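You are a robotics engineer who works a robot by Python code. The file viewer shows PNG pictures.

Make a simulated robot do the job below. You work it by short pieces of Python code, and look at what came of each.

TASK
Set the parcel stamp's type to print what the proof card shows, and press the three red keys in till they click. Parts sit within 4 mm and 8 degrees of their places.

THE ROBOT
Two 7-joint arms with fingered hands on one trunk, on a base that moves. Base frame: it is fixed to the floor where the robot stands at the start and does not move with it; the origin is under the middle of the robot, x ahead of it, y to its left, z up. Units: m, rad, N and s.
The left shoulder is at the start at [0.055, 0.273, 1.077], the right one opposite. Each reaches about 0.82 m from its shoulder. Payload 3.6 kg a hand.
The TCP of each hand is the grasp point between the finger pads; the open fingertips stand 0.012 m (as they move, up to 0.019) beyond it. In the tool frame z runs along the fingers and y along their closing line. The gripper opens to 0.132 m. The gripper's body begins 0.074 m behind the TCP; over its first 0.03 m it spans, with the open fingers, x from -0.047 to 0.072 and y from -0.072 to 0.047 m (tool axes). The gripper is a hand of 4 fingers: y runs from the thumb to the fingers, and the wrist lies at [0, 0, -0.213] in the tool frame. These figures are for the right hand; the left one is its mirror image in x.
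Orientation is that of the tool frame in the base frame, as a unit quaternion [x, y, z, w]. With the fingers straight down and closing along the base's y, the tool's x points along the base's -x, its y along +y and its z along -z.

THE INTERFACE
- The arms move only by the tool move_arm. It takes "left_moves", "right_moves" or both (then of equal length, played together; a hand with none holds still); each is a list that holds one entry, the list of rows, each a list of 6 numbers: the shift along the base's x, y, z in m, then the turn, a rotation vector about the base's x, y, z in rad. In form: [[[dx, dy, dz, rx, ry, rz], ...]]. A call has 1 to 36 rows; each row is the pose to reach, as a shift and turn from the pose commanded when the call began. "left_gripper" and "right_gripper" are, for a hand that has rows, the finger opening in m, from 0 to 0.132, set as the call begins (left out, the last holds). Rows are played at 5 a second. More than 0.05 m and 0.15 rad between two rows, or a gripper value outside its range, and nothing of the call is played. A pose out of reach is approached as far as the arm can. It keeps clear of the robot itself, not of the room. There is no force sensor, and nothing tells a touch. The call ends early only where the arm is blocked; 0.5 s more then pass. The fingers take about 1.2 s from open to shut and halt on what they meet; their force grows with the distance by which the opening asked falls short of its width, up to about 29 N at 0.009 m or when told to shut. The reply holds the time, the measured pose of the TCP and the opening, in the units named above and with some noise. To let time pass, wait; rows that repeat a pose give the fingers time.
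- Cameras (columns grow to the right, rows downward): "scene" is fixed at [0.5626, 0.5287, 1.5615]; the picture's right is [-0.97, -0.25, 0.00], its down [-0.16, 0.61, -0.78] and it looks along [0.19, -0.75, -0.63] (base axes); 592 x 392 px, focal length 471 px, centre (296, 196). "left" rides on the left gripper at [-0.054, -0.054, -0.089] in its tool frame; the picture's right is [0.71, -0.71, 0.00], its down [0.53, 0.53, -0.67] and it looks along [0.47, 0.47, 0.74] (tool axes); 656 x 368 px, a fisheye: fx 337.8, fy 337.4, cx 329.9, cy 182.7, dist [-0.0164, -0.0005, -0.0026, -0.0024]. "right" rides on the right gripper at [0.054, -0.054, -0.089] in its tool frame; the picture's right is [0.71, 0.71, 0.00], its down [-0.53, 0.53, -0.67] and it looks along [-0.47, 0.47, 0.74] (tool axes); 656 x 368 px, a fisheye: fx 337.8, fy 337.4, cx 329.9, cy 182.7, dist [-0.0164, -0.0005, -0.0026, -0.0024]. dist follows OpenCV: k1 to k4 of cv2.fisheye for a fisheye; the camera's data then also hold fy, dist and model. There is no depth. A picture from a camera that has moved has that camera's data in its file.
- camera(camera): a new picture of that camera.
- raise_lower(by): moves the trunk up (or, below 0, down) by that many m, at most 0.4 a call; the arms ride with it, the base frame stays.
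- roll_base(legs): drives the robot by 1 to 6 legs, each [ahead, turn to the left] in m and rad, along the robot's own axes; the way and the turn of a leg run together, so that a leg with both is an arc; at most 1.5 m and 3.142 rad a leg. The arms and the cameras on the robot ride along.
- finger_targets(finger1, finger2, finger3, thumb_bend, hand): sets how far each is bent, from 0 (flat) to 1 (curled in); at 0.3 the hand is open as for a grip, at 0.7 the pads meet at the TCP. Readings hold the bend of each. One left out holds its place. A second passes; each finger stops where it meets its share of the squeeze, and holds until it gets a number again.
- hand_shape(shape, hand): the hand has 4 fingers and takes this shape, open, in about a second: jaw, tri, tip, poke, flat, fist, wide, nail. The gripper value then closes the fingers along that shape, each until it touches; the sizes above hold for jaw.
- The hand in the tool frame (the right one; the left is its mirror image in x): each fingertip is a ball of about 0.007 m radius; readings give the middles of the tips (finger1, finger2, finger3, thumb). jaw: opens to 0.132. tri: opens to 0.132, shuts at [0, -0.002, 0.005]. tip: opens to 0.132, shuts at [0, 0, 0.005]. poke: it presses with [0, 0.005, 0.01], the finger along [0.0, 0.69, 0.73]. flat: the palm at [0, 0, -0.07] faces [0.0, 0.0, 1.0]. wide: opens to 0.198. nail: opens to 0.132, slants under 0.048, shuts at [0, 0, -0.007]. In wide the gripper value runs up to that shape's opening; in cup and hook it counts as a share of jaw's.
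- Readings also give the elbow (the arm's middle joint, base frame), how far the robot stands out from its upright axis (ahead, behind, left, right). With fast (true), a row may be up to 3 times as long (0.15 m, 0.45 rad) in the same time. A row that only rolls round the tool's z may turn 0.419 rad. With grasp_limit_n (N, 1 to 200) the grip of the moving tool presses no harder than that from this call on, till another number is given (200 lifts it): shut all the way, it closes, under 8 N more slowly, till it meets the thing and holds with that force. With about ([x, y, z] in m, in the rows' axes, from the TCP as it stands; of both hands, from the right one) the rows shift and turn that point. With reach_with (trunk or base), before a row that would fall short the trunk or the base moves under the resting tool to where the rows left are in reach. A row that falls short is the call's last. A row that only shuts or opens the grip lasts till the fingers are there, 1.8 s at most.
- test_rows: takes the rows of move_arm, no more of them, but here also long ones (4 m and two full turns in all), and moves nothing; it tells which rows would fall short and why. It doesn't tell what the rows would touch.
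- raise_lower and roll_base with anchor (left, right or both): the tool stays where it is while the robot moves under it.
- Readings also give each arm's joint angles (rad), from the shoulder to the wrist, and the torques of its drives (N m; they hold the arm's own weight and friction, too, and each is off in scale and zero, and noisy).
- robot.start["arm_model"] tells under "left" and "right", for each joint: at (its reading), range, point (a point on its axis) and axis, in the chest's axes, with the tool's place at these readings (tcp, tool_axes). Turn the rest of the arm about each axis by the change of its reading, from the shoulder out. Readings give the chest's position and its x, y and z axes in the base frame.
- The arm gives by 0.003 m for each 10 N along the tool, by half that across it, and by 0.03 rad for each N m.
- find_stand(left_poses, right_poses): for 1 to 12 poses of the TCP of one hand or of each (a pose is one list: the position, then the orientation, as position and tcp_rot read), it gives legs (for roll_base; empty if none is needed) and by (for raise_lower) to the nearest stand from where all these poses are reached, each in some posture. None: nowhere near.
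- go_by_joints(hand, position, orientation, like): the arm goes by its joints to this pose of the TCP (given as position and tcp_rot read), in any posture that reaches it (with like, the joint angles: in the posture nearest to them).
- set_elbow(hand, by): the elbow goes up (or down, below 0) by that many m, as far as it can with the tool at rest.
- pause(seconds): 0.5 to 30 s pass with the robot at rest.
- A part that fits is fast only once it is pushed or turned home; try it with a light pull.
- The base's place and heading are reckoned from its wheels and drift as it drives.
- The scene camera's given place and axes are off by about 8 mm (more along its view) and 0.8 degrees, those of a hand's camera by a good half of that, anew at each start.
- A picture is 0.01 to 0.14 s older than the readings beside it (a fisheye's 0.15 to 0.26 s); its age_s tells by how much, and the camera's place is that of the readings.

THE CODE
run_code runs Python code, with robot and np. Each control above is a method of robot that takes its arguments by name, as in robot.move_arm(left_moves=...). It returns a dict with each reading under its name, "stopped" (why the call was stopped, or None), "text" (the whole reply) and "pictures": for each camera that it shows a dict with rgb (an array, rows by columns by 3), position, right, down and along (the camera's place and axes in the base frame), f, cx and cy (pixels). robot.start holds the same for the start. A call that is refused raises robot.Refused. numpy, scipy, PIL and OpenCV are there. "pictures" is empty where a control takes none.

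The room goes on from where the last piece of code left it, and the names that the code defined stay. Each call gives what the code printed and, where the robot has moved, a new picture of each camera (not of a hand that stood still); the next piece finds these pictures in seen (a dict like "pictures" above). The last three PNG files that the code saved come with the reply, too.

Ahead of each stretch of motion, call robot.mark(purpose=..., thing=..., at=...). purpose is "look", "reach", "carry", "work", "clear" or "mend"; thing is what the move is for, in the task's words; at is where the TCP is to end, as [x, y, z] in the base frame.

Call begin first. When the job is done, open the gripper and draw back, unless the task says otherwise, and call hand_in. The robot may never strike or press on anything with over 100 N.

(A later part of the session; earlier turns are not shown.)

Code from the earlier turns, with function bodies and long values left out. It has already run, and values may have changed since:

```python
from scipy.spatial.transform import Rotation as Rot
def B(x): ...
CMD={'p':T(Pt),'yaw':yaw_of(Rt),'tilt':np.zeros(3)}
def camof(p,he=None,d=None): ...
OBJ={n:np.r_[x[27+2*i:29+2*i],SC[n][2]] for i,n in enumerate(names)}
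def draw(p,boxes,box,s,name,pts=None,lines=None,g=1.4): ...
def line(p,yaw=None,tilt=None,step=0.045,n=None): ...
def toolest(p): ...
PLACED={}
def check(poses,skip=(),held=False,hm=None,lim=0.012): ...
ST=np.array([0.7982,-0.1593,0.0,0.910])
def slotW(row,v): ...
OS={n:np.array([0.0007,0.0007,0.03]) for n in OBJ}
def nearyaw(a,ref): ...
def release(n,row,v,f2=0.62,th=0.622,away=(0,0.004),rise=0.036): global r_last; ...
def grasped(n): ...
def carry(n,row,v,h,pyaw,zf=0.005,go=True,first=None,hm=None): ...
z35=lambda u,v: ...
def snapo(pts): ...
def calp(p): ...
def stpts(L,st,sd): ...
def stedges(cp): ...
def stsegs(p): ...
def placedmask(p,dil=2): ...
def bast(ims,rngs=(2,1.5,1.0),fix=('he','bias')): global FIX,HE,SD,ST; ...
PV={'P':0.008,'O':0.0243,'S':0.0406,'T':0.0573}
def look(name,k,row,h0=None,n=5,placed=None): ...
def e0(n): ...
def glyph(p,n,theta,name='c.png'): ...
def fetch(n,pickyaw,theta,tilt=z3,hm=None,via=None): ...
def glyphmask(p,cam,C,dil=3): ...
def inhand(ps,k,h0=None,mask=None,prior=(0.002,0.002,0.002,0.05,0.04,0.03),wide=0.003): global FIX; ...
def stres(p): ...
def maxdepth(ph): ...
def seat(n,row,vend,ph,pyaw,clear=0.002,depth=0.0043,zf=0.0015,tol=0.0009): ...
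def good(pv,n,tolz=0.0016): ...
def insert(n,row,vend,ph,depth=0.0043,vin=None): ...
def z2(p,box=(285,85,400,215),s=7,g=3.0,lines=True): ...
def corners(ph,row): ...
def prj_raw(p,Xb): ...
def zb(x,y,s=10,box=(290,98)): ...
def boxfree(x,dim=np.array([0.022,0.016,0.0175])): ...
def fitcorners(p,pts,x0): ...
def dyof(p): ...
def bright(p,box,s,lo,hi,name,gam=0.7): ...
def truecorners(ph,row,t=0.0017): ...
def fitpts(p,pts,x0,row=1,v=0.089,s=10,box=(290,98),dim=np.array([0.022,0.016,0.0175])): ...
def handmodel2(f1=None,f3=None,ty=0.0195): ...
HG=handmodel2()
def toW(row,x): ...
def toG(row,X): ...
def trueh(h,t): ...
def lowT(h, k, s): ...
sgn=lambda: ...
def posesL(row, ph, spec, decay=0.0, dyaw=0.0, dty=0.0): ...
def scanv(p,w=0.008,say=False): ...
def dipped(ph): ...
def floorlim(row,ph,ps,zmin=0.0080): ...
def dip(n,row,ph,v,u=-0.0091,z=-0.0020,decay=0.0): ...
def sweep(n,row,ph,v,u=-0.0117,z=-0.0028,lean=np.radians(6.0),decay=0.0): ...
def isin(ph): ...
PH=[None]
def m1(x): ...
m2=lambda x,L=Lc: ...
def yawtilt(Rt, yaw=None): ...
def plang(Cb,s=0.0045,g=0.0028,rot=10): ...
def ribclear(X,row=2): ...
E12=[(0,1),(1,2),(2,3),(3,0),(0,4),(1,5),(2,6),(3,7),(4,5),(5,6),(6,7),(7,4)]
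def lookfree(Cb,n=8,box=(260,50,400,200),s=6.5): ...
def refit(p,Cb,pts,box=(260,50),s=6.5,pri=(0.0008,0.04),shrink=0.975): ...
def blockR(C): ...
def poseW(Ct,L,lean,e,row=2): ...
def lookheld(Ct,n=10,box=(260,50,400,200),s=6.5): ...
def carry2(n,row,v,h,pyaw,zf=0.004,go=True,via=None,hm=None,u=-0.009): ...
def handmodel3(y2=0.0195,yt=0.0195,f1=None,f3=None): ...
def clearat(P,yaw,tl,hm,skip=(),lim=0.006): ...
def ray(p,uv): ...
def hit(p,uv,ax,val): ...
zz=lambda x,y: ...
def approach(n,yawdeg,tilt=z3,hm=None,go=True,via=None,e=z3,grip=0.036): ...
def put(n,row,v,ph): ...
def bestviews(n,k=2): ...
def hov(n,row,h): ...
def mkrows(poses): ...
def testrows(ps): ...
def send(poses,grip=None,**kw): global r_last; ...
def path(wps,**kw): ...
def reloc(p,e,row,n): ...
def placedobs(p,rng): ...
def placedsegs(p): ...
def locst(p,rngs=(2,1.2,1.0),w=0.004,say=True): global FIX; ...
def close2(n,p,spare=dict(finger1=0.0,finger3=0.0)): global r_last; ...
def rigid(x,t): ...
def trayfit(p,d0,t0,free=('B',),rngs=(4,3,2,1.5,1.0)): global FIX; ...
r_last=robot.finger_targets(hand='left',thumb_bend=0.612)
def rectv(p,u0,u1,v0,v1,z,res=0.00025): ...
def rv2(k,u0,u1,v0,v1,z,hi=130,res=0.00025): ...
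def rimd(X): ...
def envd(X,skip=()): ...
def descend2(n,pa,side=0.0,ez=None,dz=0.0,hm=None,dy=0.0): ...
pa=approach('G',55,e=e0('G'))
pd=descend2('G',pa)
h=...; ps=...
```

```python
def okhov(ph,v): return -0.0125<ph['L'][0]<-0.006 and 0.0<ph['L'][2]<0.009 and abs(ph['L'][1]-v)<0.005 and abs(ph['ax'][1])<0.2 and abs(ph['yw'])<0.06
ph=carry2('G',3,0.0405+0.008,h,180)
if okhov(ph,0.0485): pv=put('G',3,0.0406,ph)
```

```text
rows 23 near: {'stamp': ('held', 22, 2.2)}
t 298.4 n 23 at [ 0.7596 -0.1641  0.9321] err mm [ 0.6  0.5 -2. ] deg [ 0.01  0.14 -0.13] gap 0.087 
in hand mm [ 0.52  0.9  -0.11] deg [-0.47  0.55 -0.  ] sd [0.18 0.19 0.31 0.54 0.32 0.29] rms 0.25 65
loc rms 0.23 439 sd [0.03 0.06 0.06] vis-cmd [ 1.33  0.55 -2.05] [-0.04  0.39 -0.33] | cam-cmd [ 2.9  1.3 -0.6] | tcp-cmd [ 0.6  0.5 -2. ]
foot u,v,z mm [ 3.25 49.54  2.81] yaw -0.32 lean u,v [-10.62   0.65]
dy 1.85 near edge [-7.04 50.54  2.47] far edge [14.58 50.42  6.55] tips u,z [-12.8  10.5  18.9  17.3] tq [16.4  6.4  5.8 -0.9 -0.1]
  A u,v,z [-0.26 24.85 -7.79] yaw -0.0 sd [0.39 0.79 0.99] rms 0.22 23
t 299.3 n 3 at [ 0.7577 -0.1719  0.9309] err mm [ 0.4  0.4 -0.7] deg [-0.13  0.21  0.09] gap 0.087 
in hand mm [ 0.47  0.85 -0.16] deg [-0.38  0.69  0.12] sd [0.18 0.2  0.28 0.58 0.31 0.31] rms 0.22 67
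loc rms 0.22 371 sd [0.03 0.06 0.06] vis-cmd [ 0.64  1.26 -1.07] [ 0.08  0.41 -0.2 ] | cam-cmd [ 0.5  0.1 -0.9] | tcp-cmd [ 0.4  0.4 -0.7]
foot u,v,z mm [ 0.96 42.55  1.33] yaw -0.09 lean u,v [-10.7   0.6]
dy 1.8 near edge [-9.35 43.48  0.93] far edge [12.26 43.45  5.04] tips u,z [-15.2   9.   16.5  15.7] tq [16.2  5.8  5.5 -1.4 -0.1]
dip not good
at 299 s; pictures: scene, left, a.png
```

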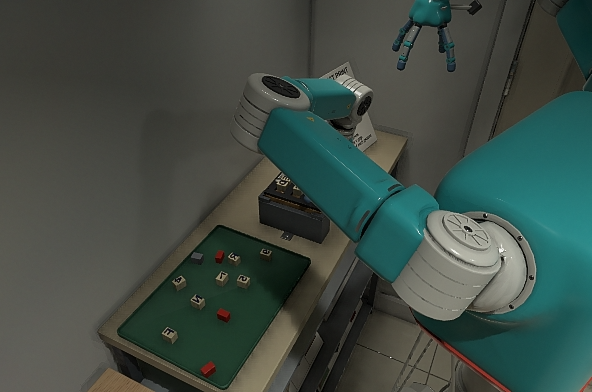

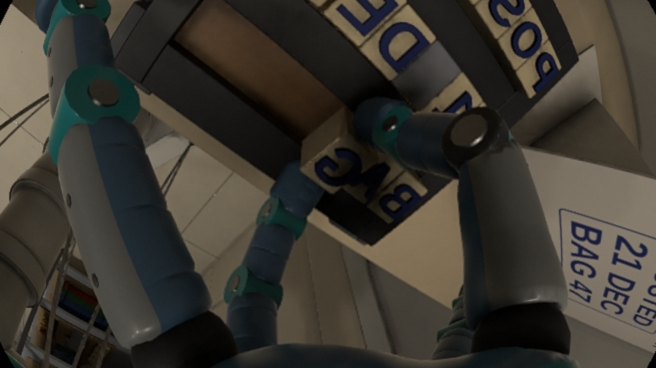

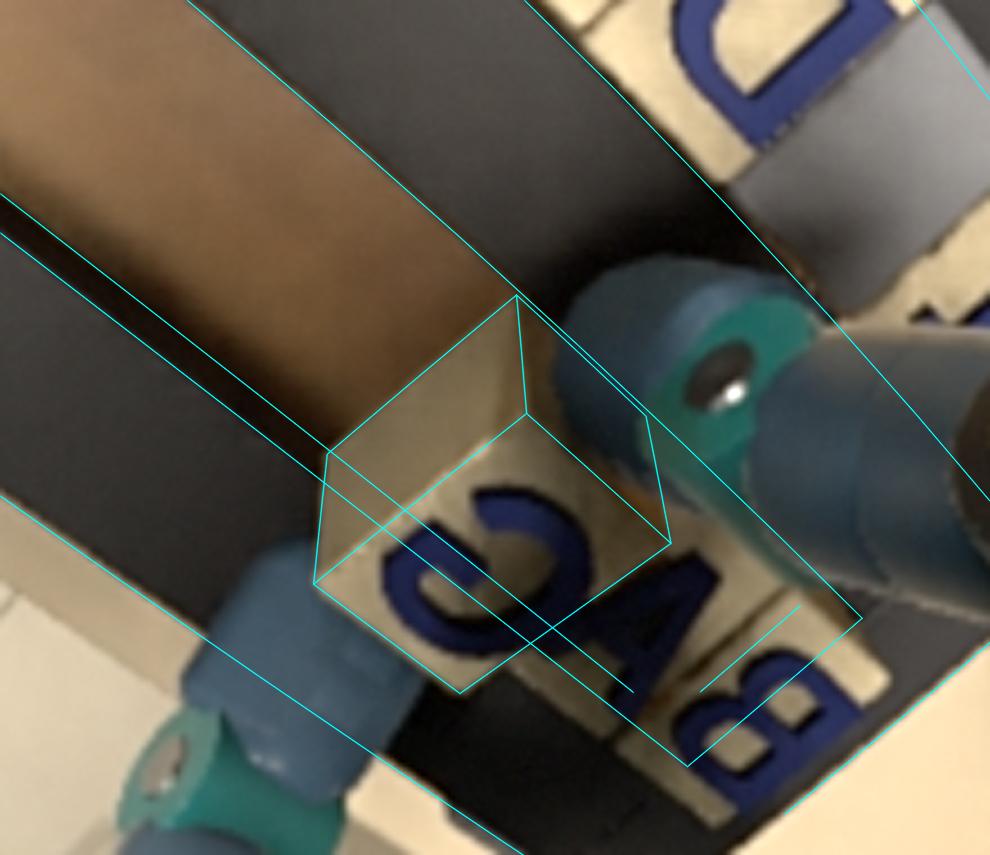

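```python
ph=PH[0]; L=ph['L']; dl=np.radians(5.0)+np.arcsin(ph['ax'][0]); v=0.0405
sp=[(-0.0094,0.0425,-0.001,dl*0.35),(-0.0097,0.0415,-0.002,dl*0.6),(-0.0108,v,-0.002,dl*0.75),(-0.0118,v,-0.002,dl*0.9),(-0.0117,v,-0.002,dl)]
send(floorlim(3,ph,posesL(3,ph,sp,0.0,0),0.0072)); ph=hov('G',3,ph['h']); PH[0]=ph; isin(ph)
```

```text
t 300.6 n 5 at [ 0.7589 -0.1751  0.9272] err mm [ 2.2  0.2 -1.2] deg [-0.07 -0.24  0.06] gap 0.087 
in hand mm [ 0.14  0.68 -0.37] deg [-0.06 -0.51 -0.23] sd [0.18 0.19 0.31 0.43 0.29 0.26] rms 0.18 64
loc rms 0.23 379 sd [0.03 0.06 0.05] vis-cmd [ 1.69  0.28 -0.69] [ 0.07 -0.14 -0.13] | cam-cmd [ 1.1 -0.6 -1.1] | tcp-cmd [ 2.2  0.2 -1.2]
foot u,v,z mm [ 0.05 39.25 -1.4 ] yaw 0.35 lean u,v [-5.86 -0.59]
dy 1.58 near edge [-10.32  39.99  -1.12] far edge [11.57 40.12  1.13] tips u,z [-15.5   7.4  16.6  11.3] tq [15.9  5.1  6.1 -1.3 -0.1]
face -10.43 CHECK
at 301 s; pictures: scene, left, a.png
```

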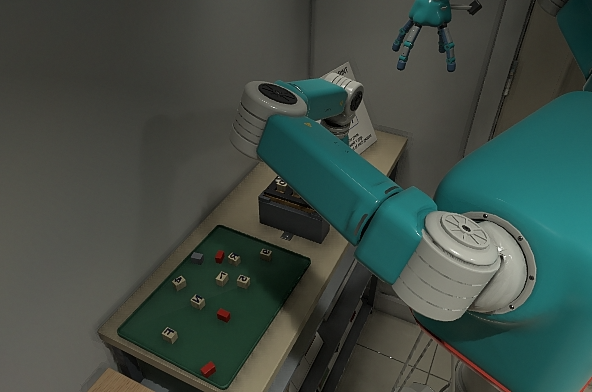

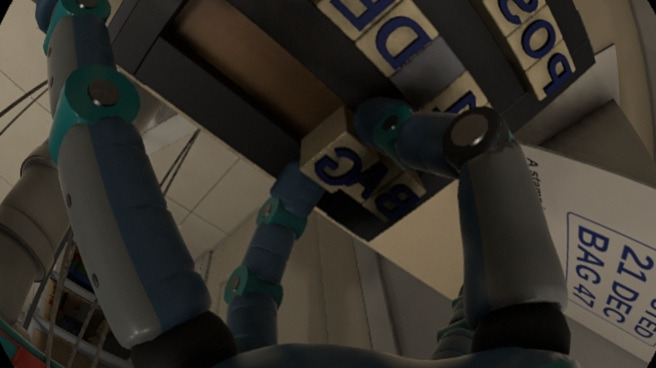

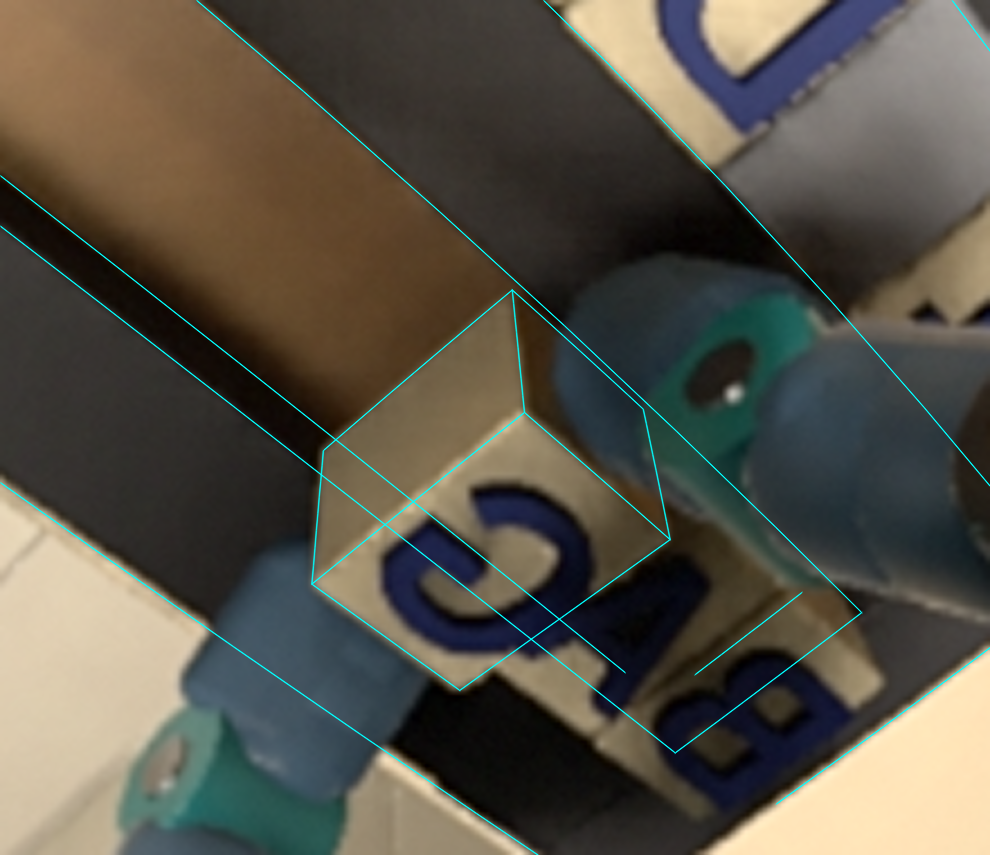

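```python
dl=np.radians(1.5)+np.arcsin(ph['ax'][0]); v=0.0402
sp=[(-0.0112,v,-0.002,dl*0.2),(-0.0113,v,-0.002,dl*0.7),(-0.0111,v,-0.0025,dl)]
send(floorlim(3,ph,posesL(3,ph,sp,0.0,0),0.0070)); ph=hov('G',3,ph['h']); PH[0]=ph; isin(ph)
```

```text
t 301.7 n 3 at [ 0.7585 -0.1752  0.9272] err mm [ 1.4 -0.1  0.4] deg [-0.18 -0.06  0.08] gap 0.0871 
in hand mm [ 0.43  0.02 -0.02] deg [-0.21 -1.17 -0.36] sd [0.2  0.2  0.37 0.62 0.3  0.3 ] rms 0.26 59
loc rms 0.22 373 sd [0.03 0.07 0.05] vis-cmd [1.17 0.07 0.46] [-0.09  0.17 -0.17] | cam-cmd [ 2.  -0.8  0.6] | tcp-cmd [ 1.4 -0.1  0.4]
foot u,v,z mm [-0.77 39.08 -2.19] yaw 0.44 lean u,v [-1.04 -1.08]
dy 0.24 near edge [-11.66  39.13  -2.28] far edge [10.34 39.3  -1.87] tips u,z [-17.1  10.1  15.6   9.5] tq [16.2  4.5  6.  -0.   0.4]
face -11.7 IN
at 302 s; pictures: scene, left, a.png
```

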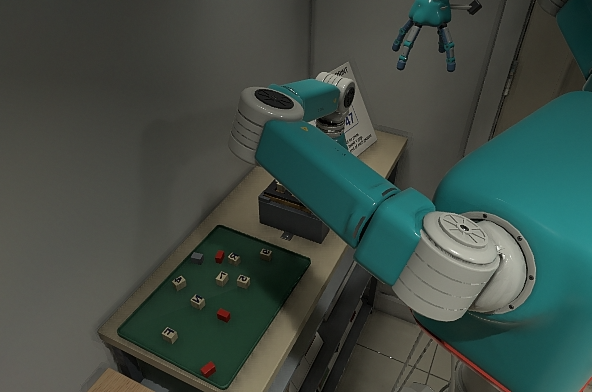

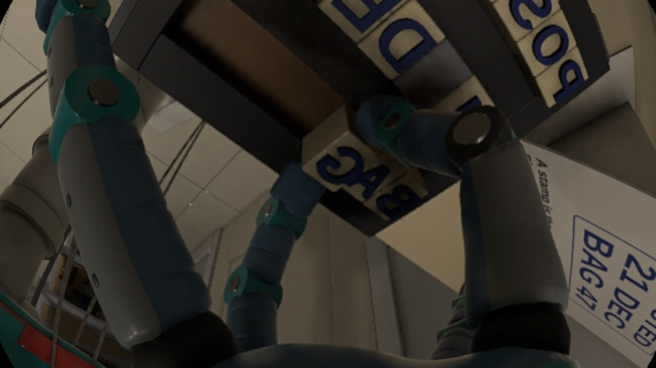

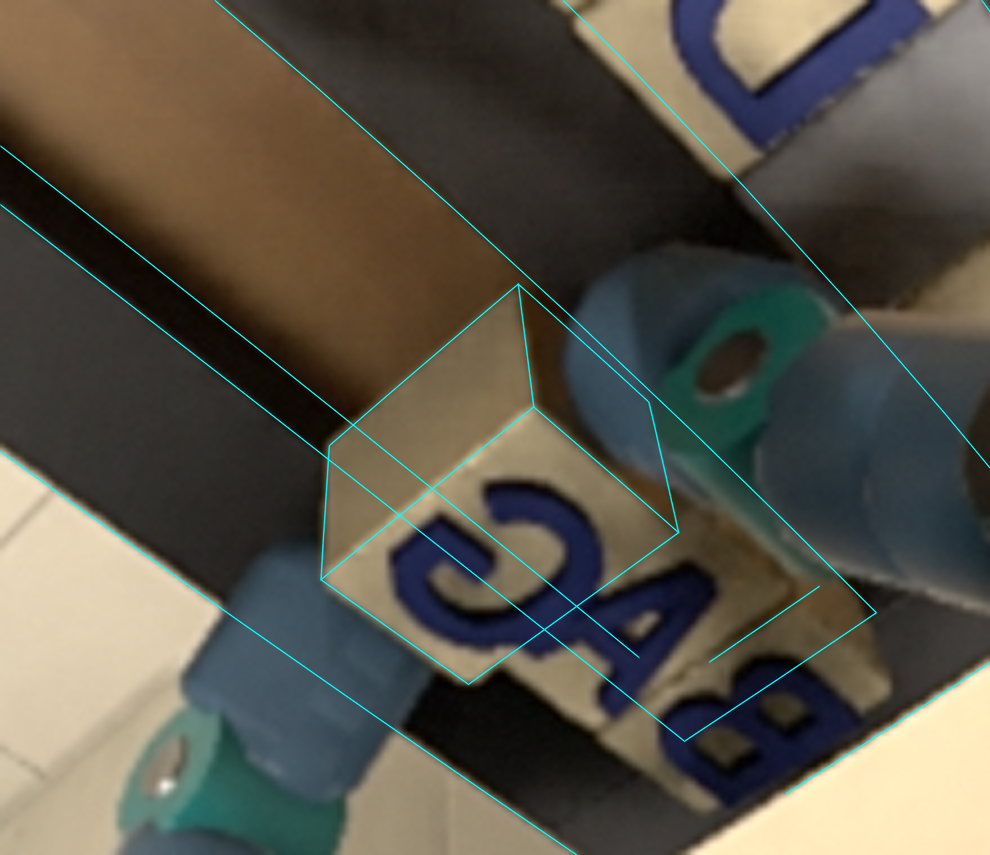

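```python
pv=release('G',3,0.0403,f2=0.616,th=0.628,away=(0,0.004)); print('v',good(pv,'G'))
```

```text
tips [-0.0001, 0.0218, 0.0049] [0.0001, -0.0194, 0.0064]
t 304.2 n 4 at [ 0.7554 -0.1721  0.9622] err mm [-1.7 -0.9 -0.6] deg [ 0.13  0.14 -0.01] gap 0.0875 
loc rms 0.24 411 sd [0.07 0.09 0.08] vis-cmd [-0.63 -0.5  -0.1 ] [ 0.27  0.23 -0.19] | cam-cmd [-1.9 -0.   0.3] | tcp-cmd [-1.7 -0.9 -0.6]
  Ea u,v,z [ 0.18 72.21 -8.03] yaw -0.2 sd [0.19 0.45 1.86] rms 0.12 15
  Da u,v,z [-0.14 56.54 -7.57] yaw -1.0 sd [0.04 0.16 0.45] rms 0.24 39
  b2 u,v,z [ 0.25 40.49 -7.82] yaw 0.4 sd [0.03 0.17 0.36] rms 0.12 48
  S u,v,z [ 0.06 40.42 -7.64] yaw 0.1 sd [0.33 0.74 1.53] rms 0.28 12
  G u,v,z [-0.31 39.34 -7.3 ] yaw 0.7 sd [0.4  0.42 0.99] rms 0.42 20
  1 u,v,z [ 0.14 23.23 -8.4 ] yaw 0.1 sd [0.04 0.21 0.41] rms 0.23 43
  O u,v,z [ 0.3  24.29 -8.45] yaw 0.1 sd [0.16 0.29 0.53] rms 0.29 34
  A u,v,z [-0.19 25.   -7.14] yaw 0.9 sd [0.46 0.61 1.12] rms 0.13 14
  2 u,v,z [ 0.13  8.51 -7.93] yaw 0.3 sd [0.08 0.61 0.98] rms 0.13 25
  P u,v,z [ 0.35  7.79 -8.71] yaw 0.2 sd [0.18 0.37 0.55] rms 0.34 37
  B u,v,z [-0.21  8.08 -7.3 ] yaw -0.5 sd [0.43 0.76 1.05] rms 0.15 13
v 0.03933918304038977
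at 304 s; pictures: scene, left, a.png
```

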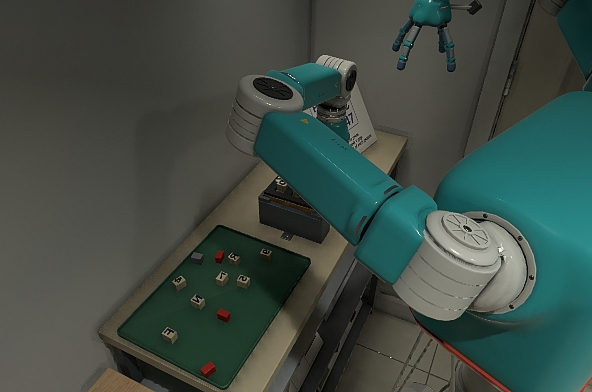

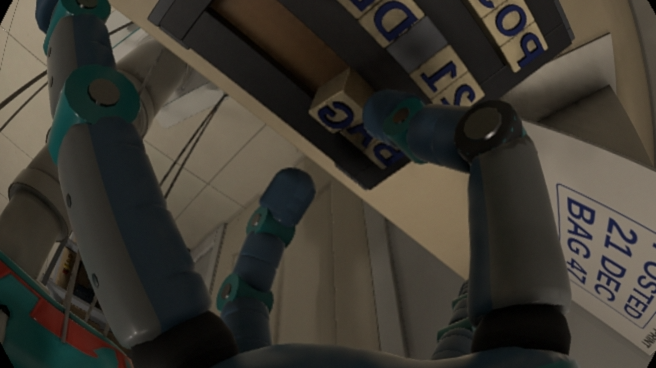

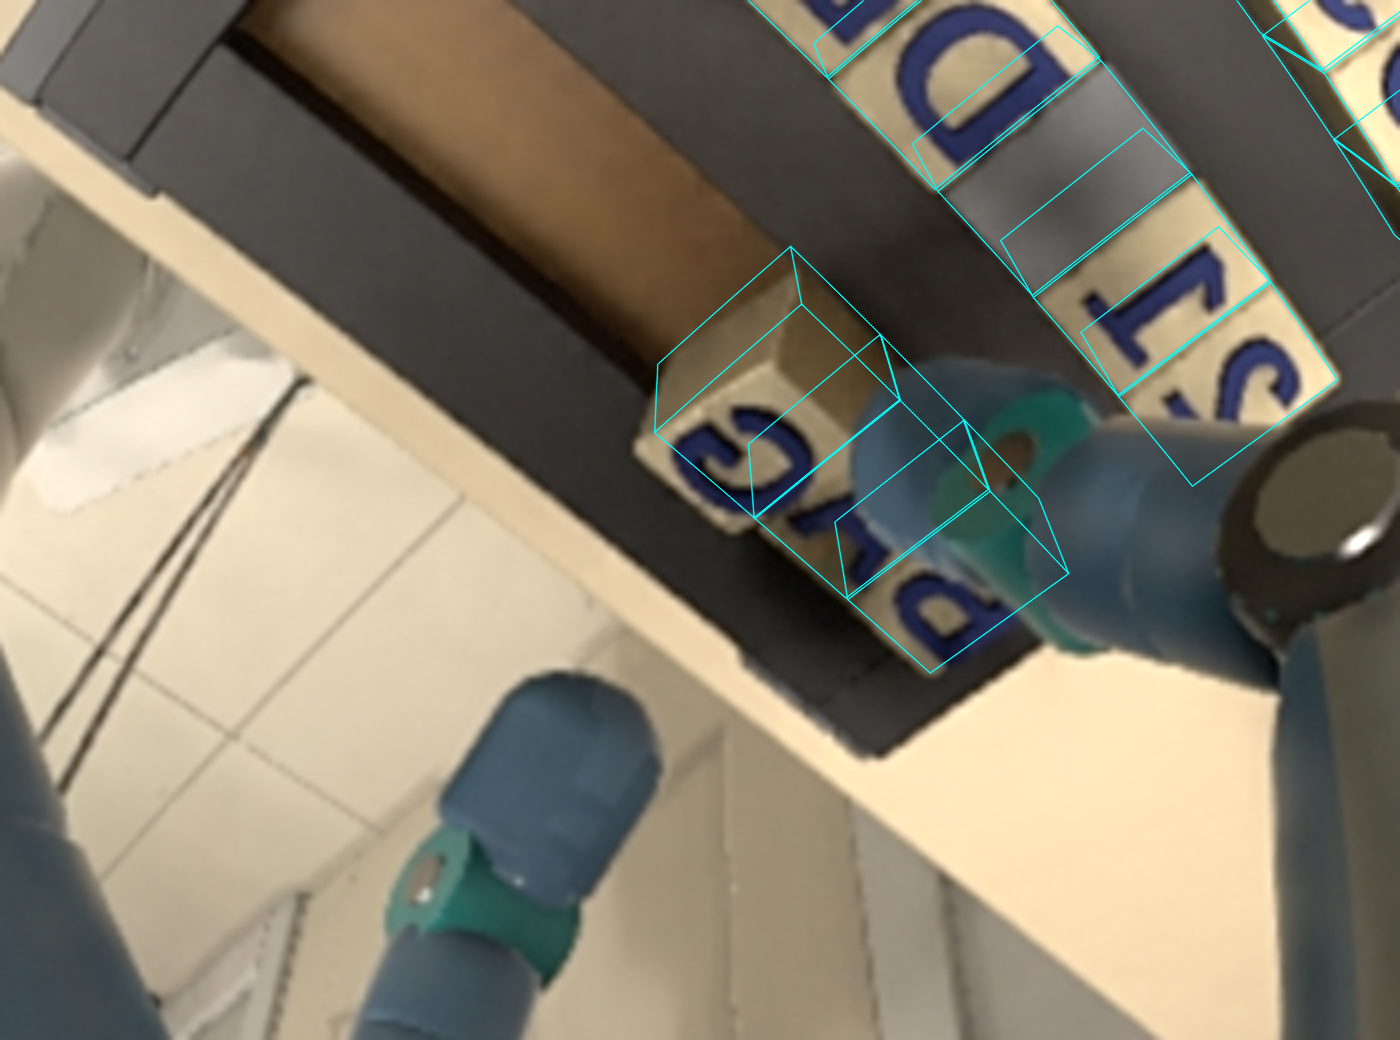

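```python
bright(pv,(280,40,420,180),8,0,170,'a.png');
```

```text
at 304 s; pictures: a.png
```

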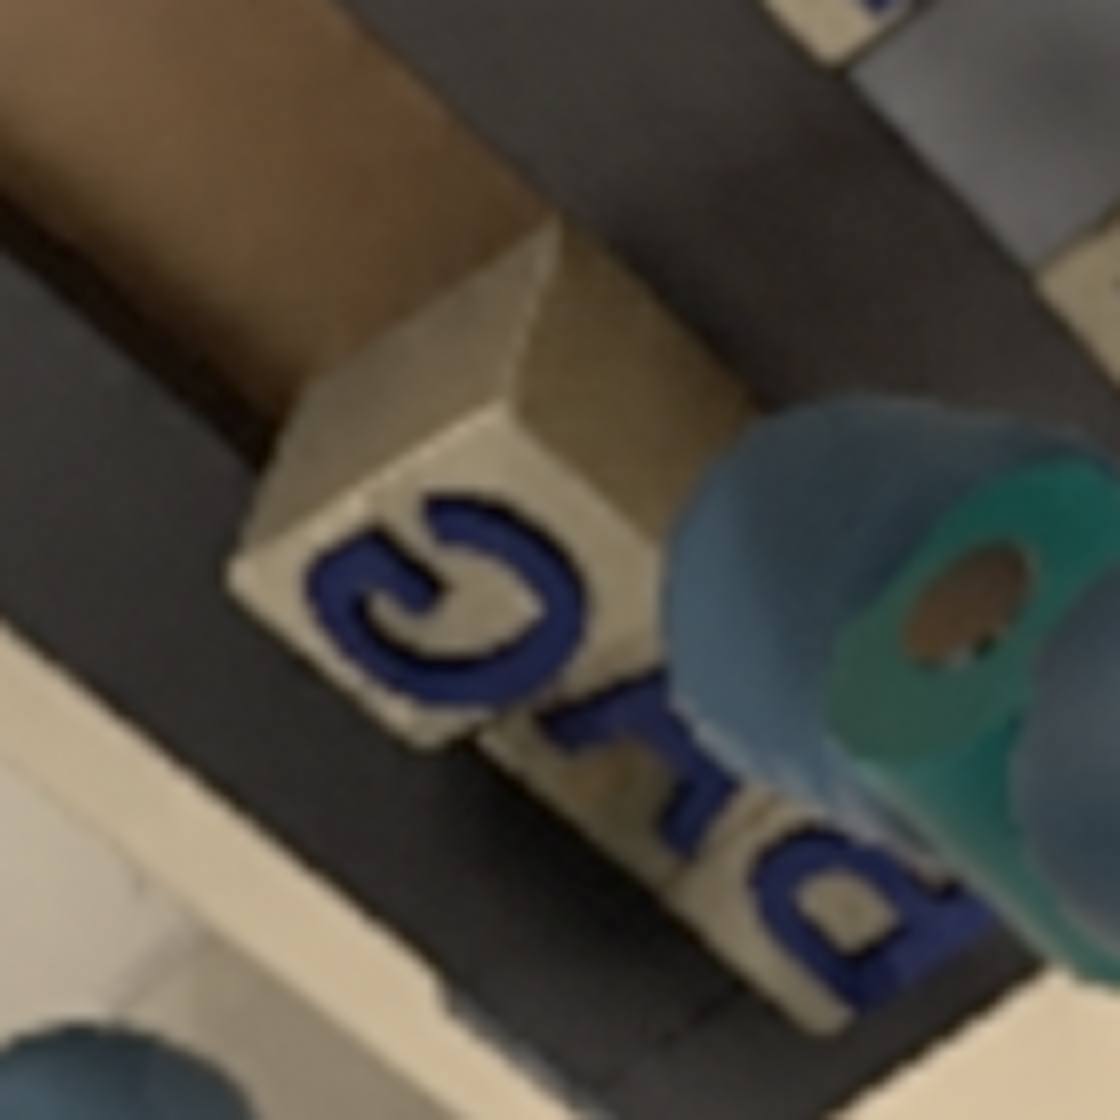

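```python
PLACED.pop('G'); 
pv['placed']=list(PLACED); 
Cb=fitpts(pv,{1:(222,578),0:(428,756),2:(503,400),6:(560,212),5:(308,380)},[0,0,-0.004,0,-0.3,0],row=3,v=0.0403,s=8,box=(280,40))
draw(pv,[],(280,40,420,180),8,'a.png',None,[(Cb[a],Cb[b]) for a,b in E12]+stsegs(pv),g=1.8);
```

```text
[ 1.54 -0.56 -4.85] [ -0.3027 -20.4829   0.2105] [ 0.18  0.32 -0.25 -0.72 -0.37  0.19  0.82 -0.54 -0.37  0.75]
[[-14.8  31.7   7.7]
 [-14.9  47.7   7.6]
 [  5.7  47.9  15.3]
 [  5.8  31.9  15.4]
 [ -8.7  31.7  -8.7]
 [ -8.8  47.7  -8.7]
 [ 11.8  47.8  -1. ]
 [ 11.9  31.8  -1. ]]
tool [-2.87 42.6  50.5 ]
tips [[-24.6  42.7  45.1]
 [ 17.   43.   46.1]]
at 304 s; pictures: a.png
```

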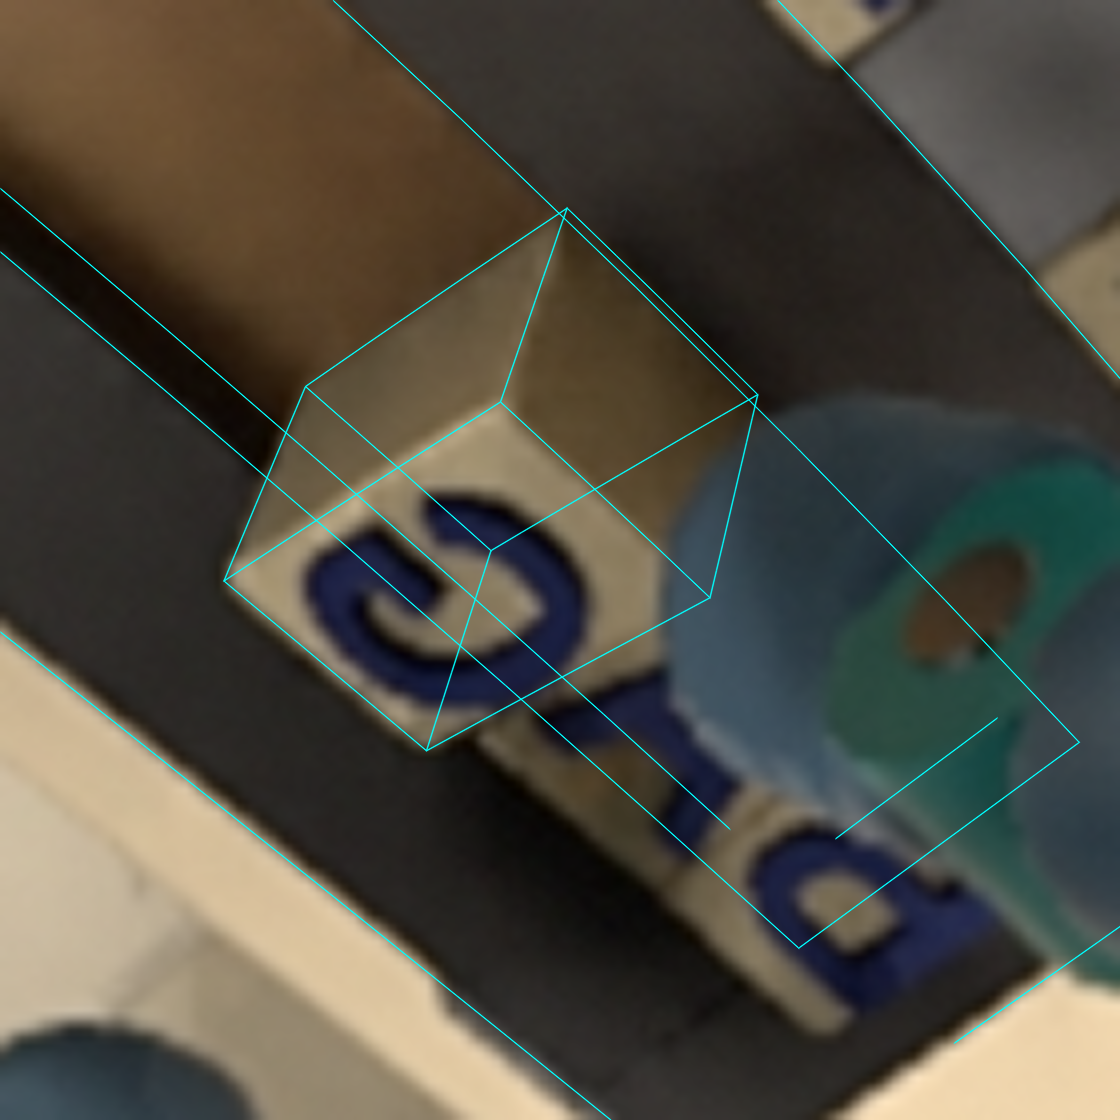

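```python
cam=camof(pv); c_=Cb.mean(0); ray=(cam[0]-c_)/(cam[0]-c_)[2]; Cb=Cb+ray*0.0007; print(np.round(toG(3,Cb)*1e3,1))
al=np.radians(12.3); y=np.pi+ST[2]; tl=np.array([al,CMD['tilt'][1],0])
tcp=toW(3,[-0.0036,0.0403,0.0180]); e=np.array([0.0004,-0.0003,0.0003])
ps=path([(tcp-e+[-0.002,0.0005,0.014],y,tl),(tcp-e,y,tl)],dec=4); check(ps,hm=handmodel3(0.021,0.019),lim=0.006)
robot.mark(purpose='mend',thing='letter G',at=[float(x) for x in B(tcp)])
send(ps); pz=lookfree(Cb); P_,R_=toolest(pz)
print('tool',np.round(toG(3,P_)*1e3,1),'tips',np.round(toG(3,np.array(r_last['left_fingertips'])[[1,3]]@R_.T+P_)*1e3,1),np.round(r_last['left_joint torques'][:5],1))
```

```text
[[-14.6  32.    8.4]
 [-14.7  48.    8.3]
 [  5.9  48.2  16. ]
 [  6.   32.2  16.1]
 [ -8.5  32.   -8. ]
 [ -8.6  47.9  -8. ]
 [ 12.   48.1  -0.3]
 [ 12.1  32.1  -0.3]]
rows 5 near: {'stamp': ('f2', 4, 1.7), '@A': ('th', 4, 4.8)}
t 305.3 n 5 at [ 0.7561 -0.1754  0.929 ] err mm [ 0.7 -1.7 -0.9] deg [-0.18  0.12 -0.  ] gap 0.0875 
loc rms 0.25 349 sd [0.04 0.07 0.07] vis-cmd [-0.07 -1.01  3.03] [ 0.01  0.39 -0.28] | cam-cmd [ 1.  -1.2 -1.2] | tcp-cmd [ 0.7 -1.7 -0.9]
tool [-4.1 39.6 20.7] tips [[-24.4  39.8  11.4]
 [ 16.3  39.9  20.1]] [15.4  6.2  5.5 -1.7 -0.1]
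at 305 s; pictures: scene, left, a.png, b.png
```

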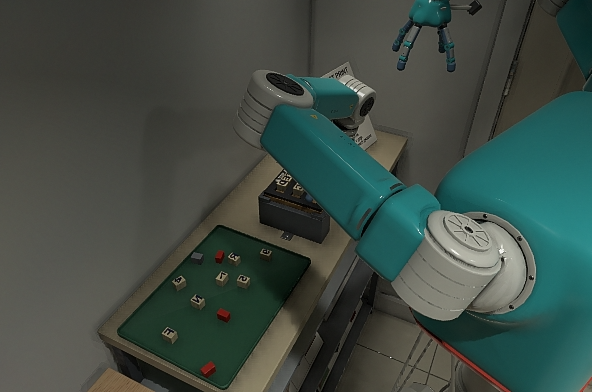

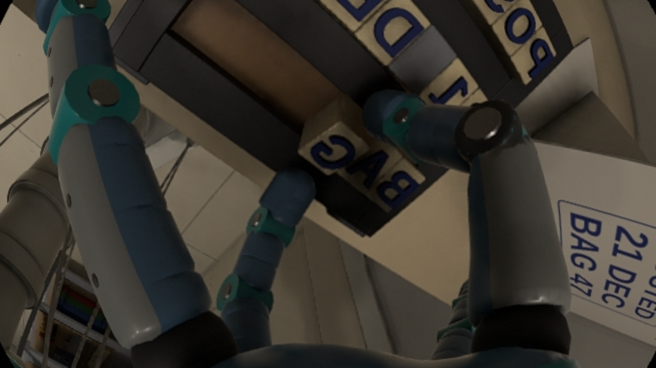

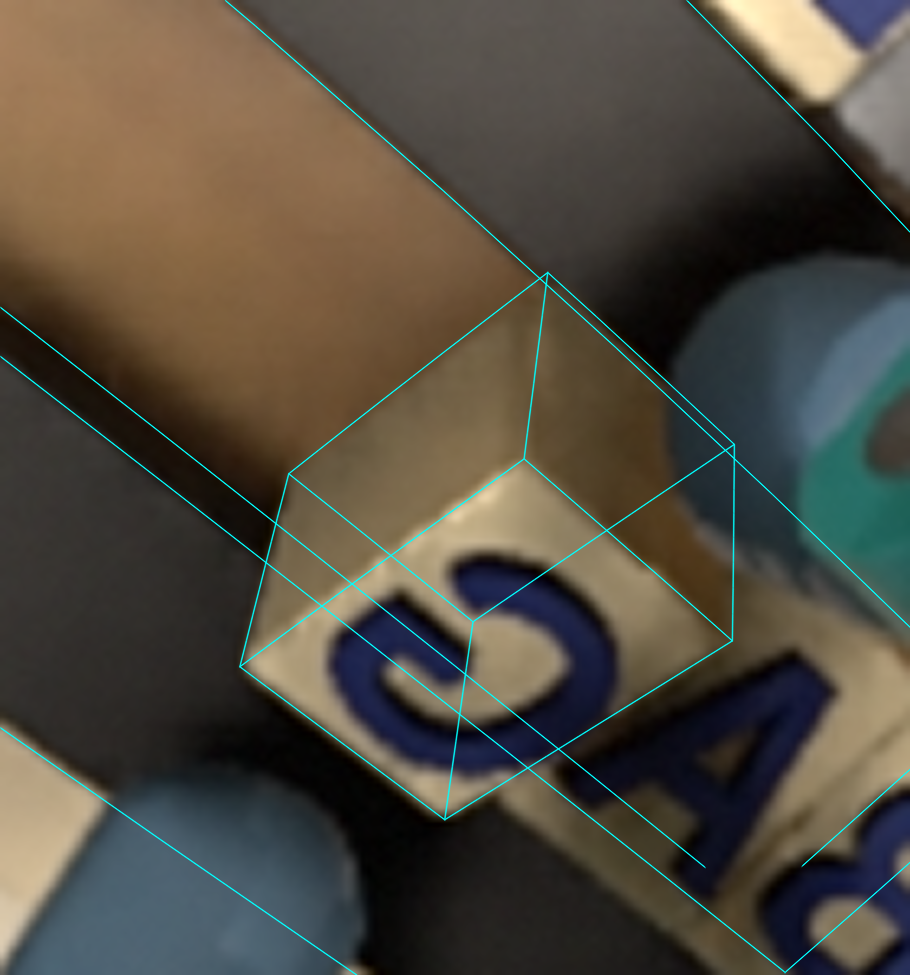

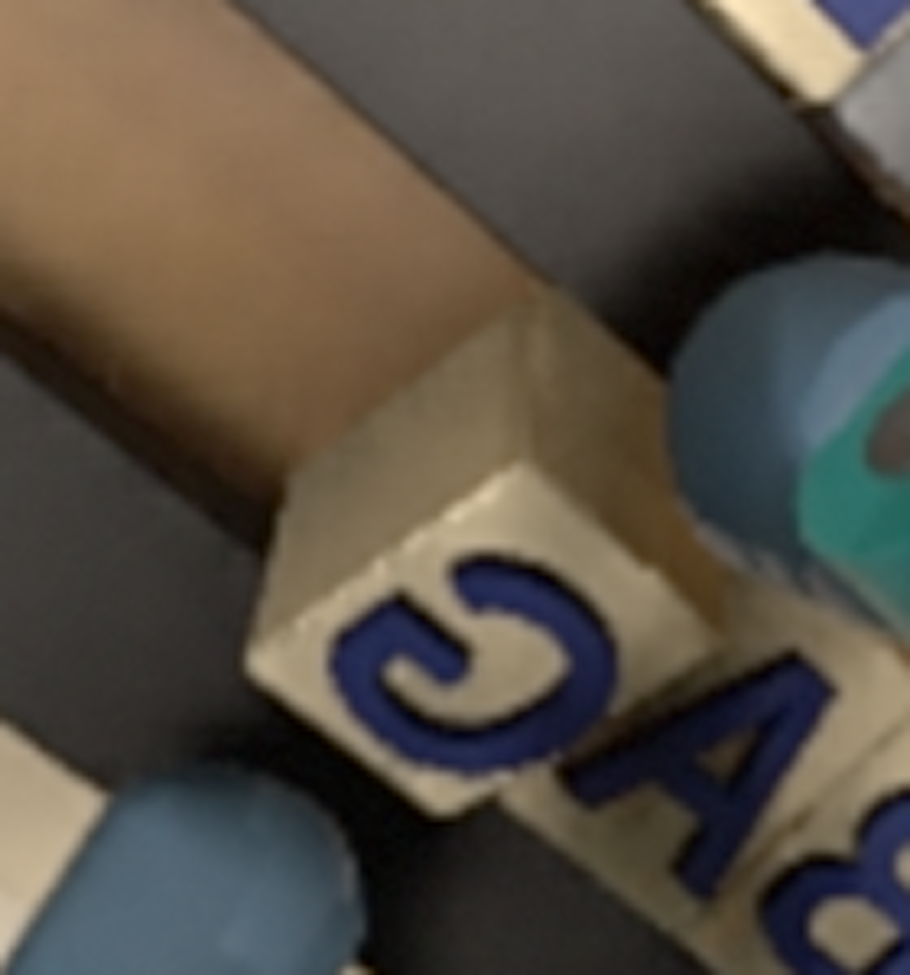

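```python
def settle():
    global r_last
    r_last=robot.pause(seconds=0.5); return r_last
settle(); pz=lookfree(Cb); P_,R_=toolest(pz)
print('tool',np.round(toG(3,P_)*1e3,1),'tips',np.round(toG(3,np.array(r_last['left_fingertips'])[[1,3]]@R_.T+P_)*1e3,1),np.round(r_last['left_joint torques'][:5],1), pz.get('age_s'))
```

```text
loc rms 0.25 308 sd [0.04 0.07 0.06] vis-cmd [ 0.73 -1.09  0.32] [ 0.02  0.5  -0.28] | cam-cmd [ 0.9 -1.2 -1.1] | tcp-cmd [ 0.6 -1.6 -0.8]
tool [-3.3 39.5 18. ] tips [[-23.6  39.7   8.8]
 [ 17.1  39.8  17.4]] [16.3  6.7  5.9 -1.  -0.1] 0.223
at 306 s; pictures: scene, a.png, b.png
```

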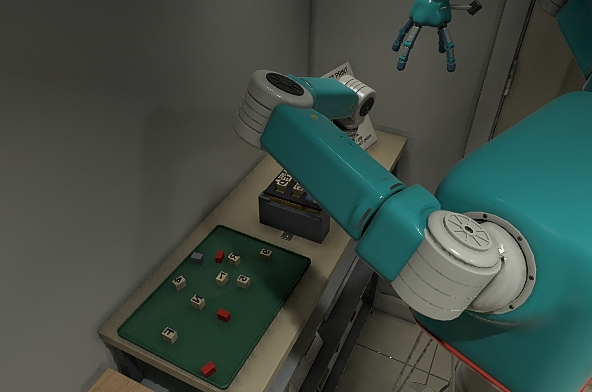

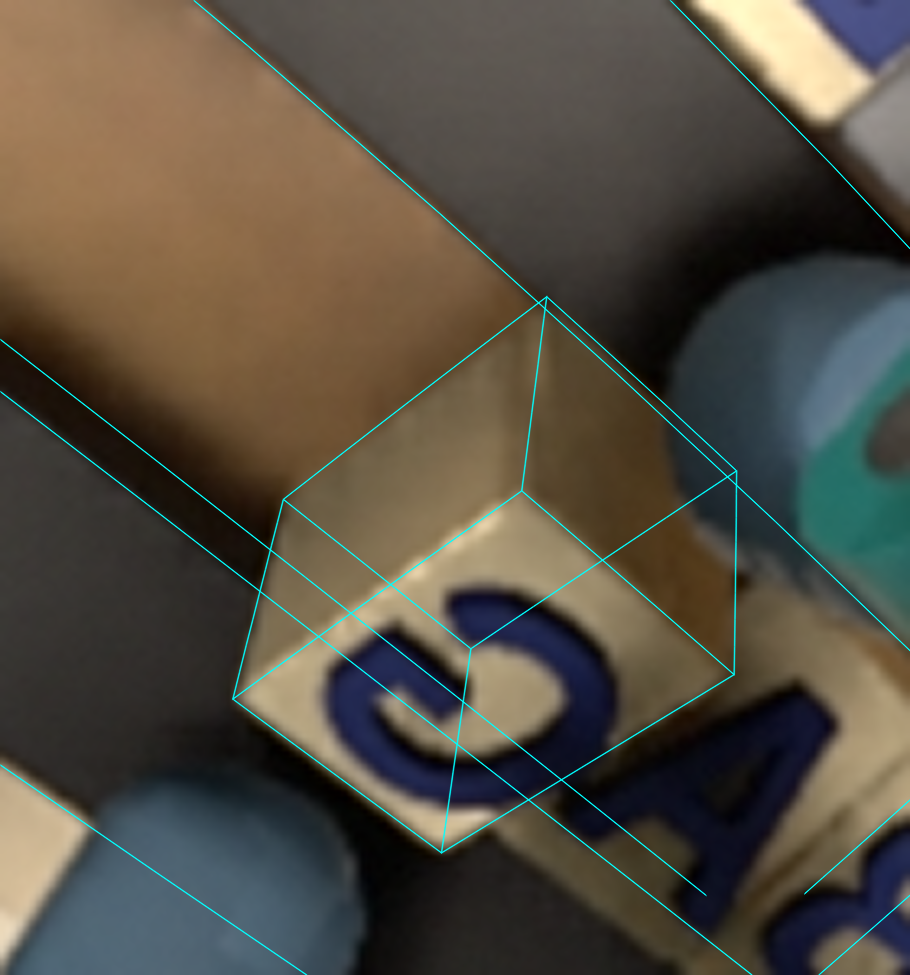

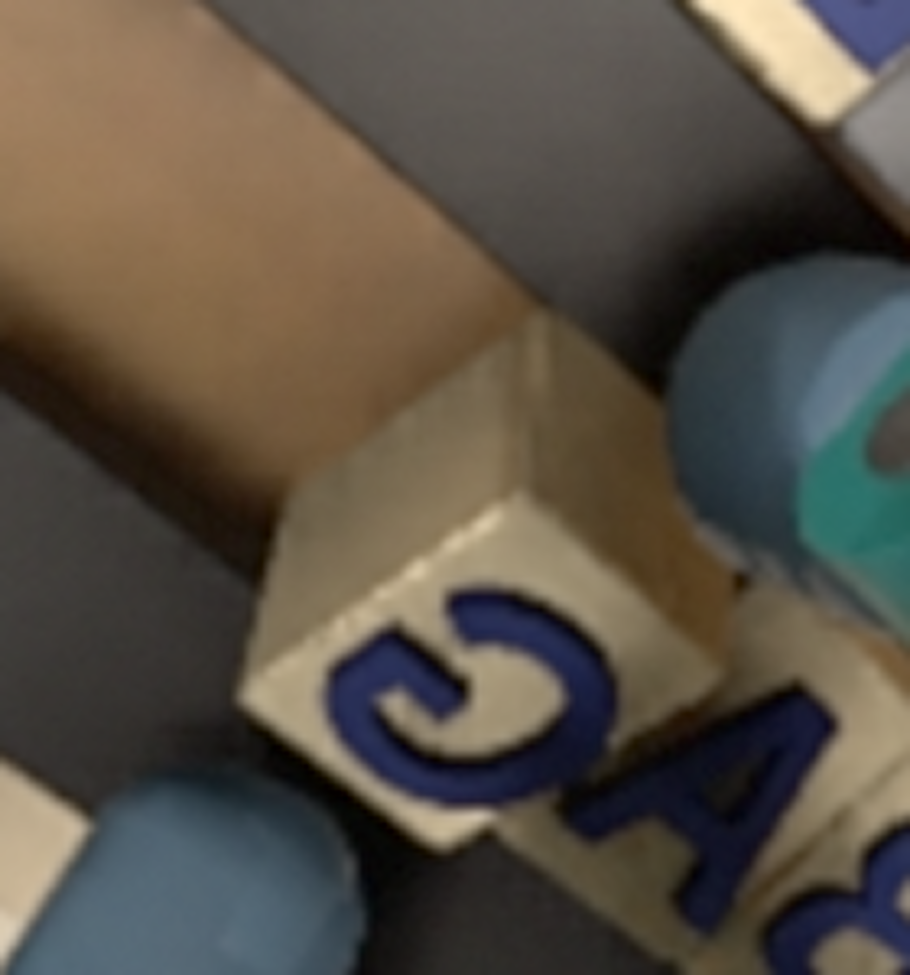

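```python
send(line(CMD['p']+[0,0.0006,-0.0017],n=2))
r_last=robot.finger_targets(hand='left',finger2=0.650,thumb_bend=0.654); print(r_last['left_fingertips'],r_last['left_bend'])
pz=lookfree(Cb); P_,R_=toolest(pz)
print('tool',np.round(toG(3,P_)*1e3,1),'tips',np.round(toG(3,np.array(r_last['left_fingertips'])[[1,3]]@R_.T+P_)*1e3,1),np.round(r_last['left_joint torques'][:5],1))
```

```text
t 306.7 n 2 at [ 0.755  -0.1738  0.929 ] err mm [-0.3 -0.7  0.8] deg [-0.07 -0.11  0.01] gap 0.0875 
[[-0.0995, -0.0002, -0.0123], [-0.0002, 0.0166, 0.0046], [0.0977, 0.0002, -0.011], [-0.0002, -0.014, 0.0037]] [0.0, 0.64, 0.0, 0.65]
loc rms 0.25 356 sd [0.03 0.06 0.06] vis-cmd [ 0.65 -1.43  0.59] [ 0.09  0.17 -0.26] | cam-cmd [ 2.  -1.8 -0.2] | tcp-cmd [ 1.4 -1.1 -1.8]
tool [-3.3 39.8 16.6] tips [[-18.6  40.    8.6]
 [ 11.1  39.9  15.9]] [14.2  5.4  4.5 -0.9  0.2]
at 308 s; pictures: scene, a.png, b.png
```

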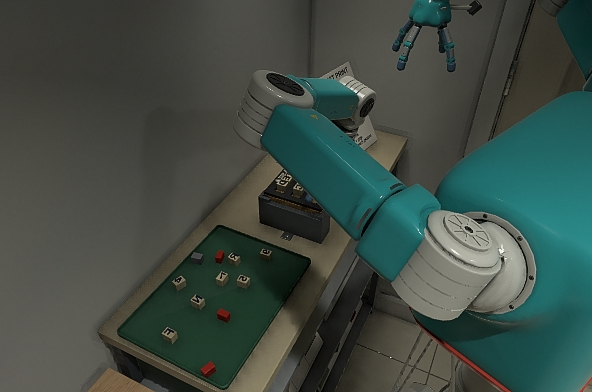

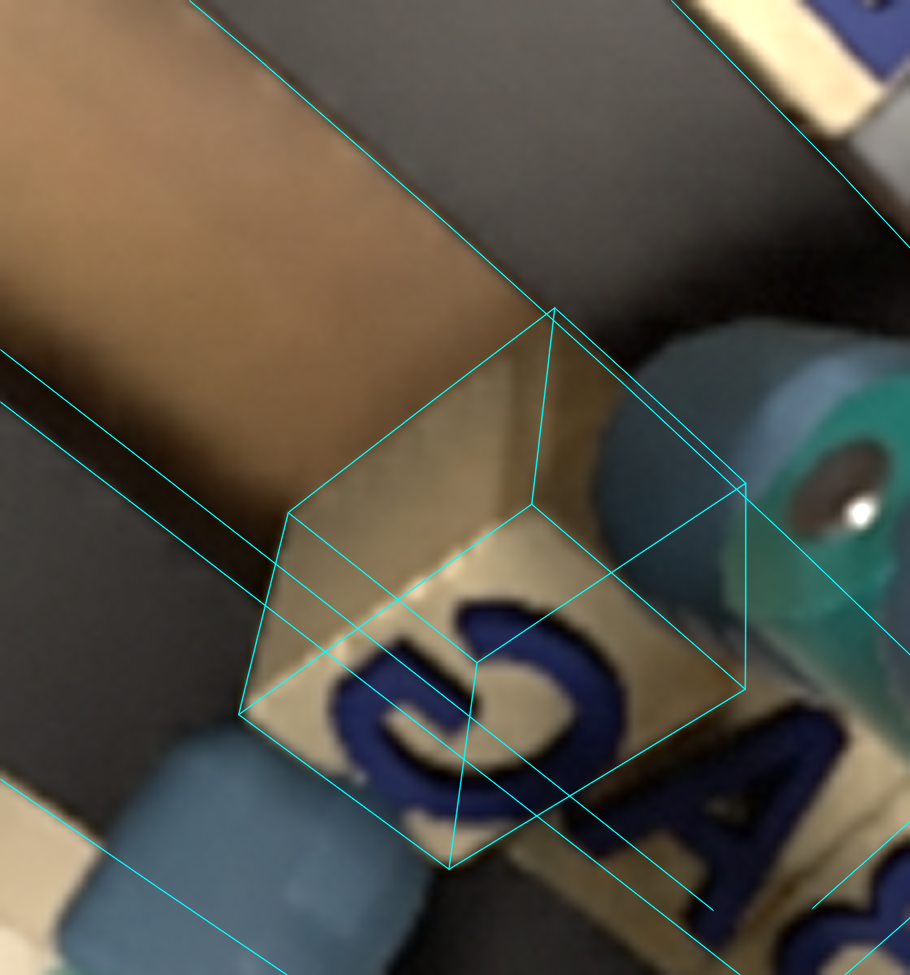

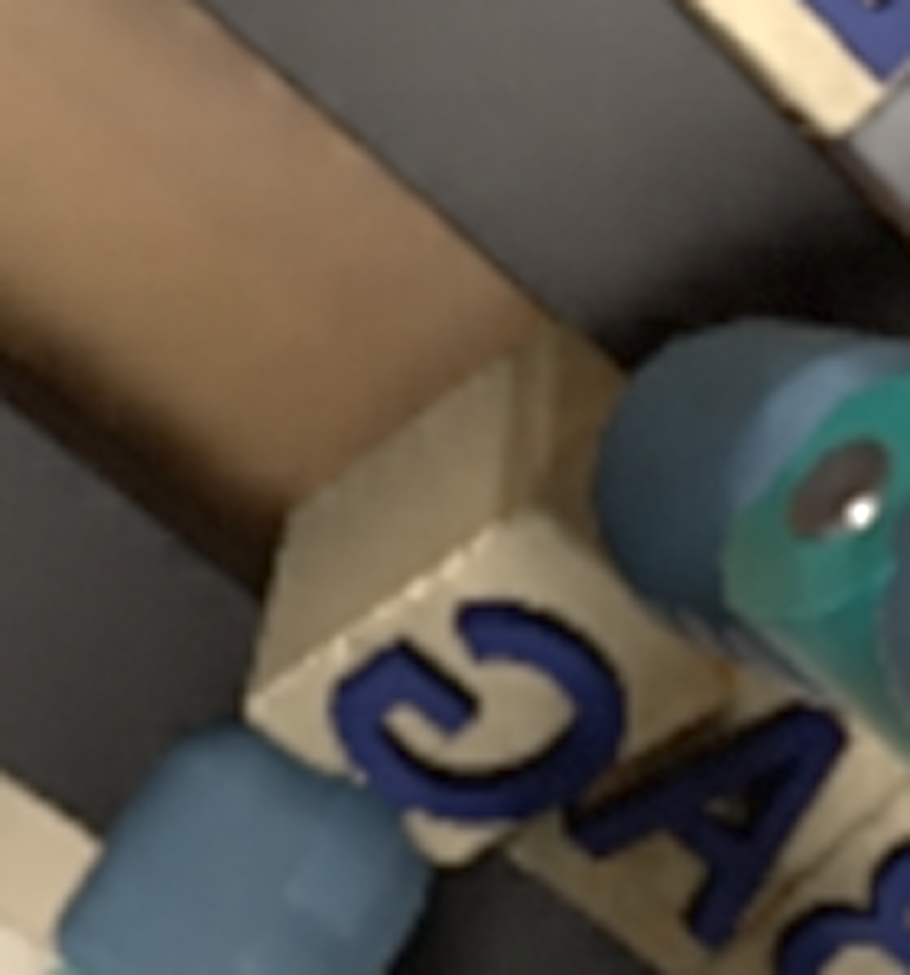

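```python
Ct=(Cb-P_)@R_; e=P_-CMD['p']; e=np.array([0.0006,-0.0012,0.0003])
print(np.round(toG(3,Cb[6:8].mean(0))*1e3,1), np.round(np.degrees(Rot.from_matrix(blockR(Cb)).as_rotvec()),1))
seq=[((0.0119,0.0402,0.0002),17.5),((0.0115,0.0402,0.0005),13.5),((0.0109,0.0402,0.0005),9.5),((0.0106,0.0402,-0.0004),7.5),((0.0106,0.0402,-0.0016),6.5),((0.0107,0.0402,-0.0022),6.0)]
ps=[poseW(Ct,L_,np.radians(l_),e,row=3) for L_,l_ in seq]; ps=[(p_,nearyaw(y_,CMD['yaw']),t_) for p_,y_,t_ in ps]
print([(np.round(toG(3,p_)*1e3,1).tolist(),round(np.degrees(y_),1),np.round(np.degrees(t_),1).tolist()) for p_,y_,t_ in ps]); print(np.round(toG(3,CMD['p'])*1e3,1),np.degrees(CMD['yaw']),np.degrees(CMD['tilt']))
check(ps,hm=HG,lim=0.004)
```

```text
[12.1 40.1 -0.3] [  32.    -0.5 -176.9]
[([13.0, 41.8, 22.7], np.float64(179.1), [-25.9, 0.0, -0.0]), ([14.2, 41.8, 22.8], np.float64(179.1), [-21.9, -0.0, 0.0]), ([15.2, 41.8, 22.5], np.float64(179.1), [-17.9, -0.1, 0.0]), ([15.7, 41.8, 21.4], np.float64(179.1), [-15.9, -0.1, 0.0]), ([16.1, 41.8, 20.1], np.float64(179.1), [-14.9, -0.1, 0.0]), ([16.4, 41.8, 19.5], np.float64(179.1), [-14.4, -0.1, 0.0])]
[-4.  41.2 16. ] 179.83374624204197 [12.3  0.   0. ]
rows 6 near: {'stamp': ('th', 0, 1.3), '@1': ('th', 5, 1.1), '@b2': ('th', 5, -8.0), '@Da': ('th', 5, -1.5)}
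at 308 s; pictures: none, as the robot has not moved
```

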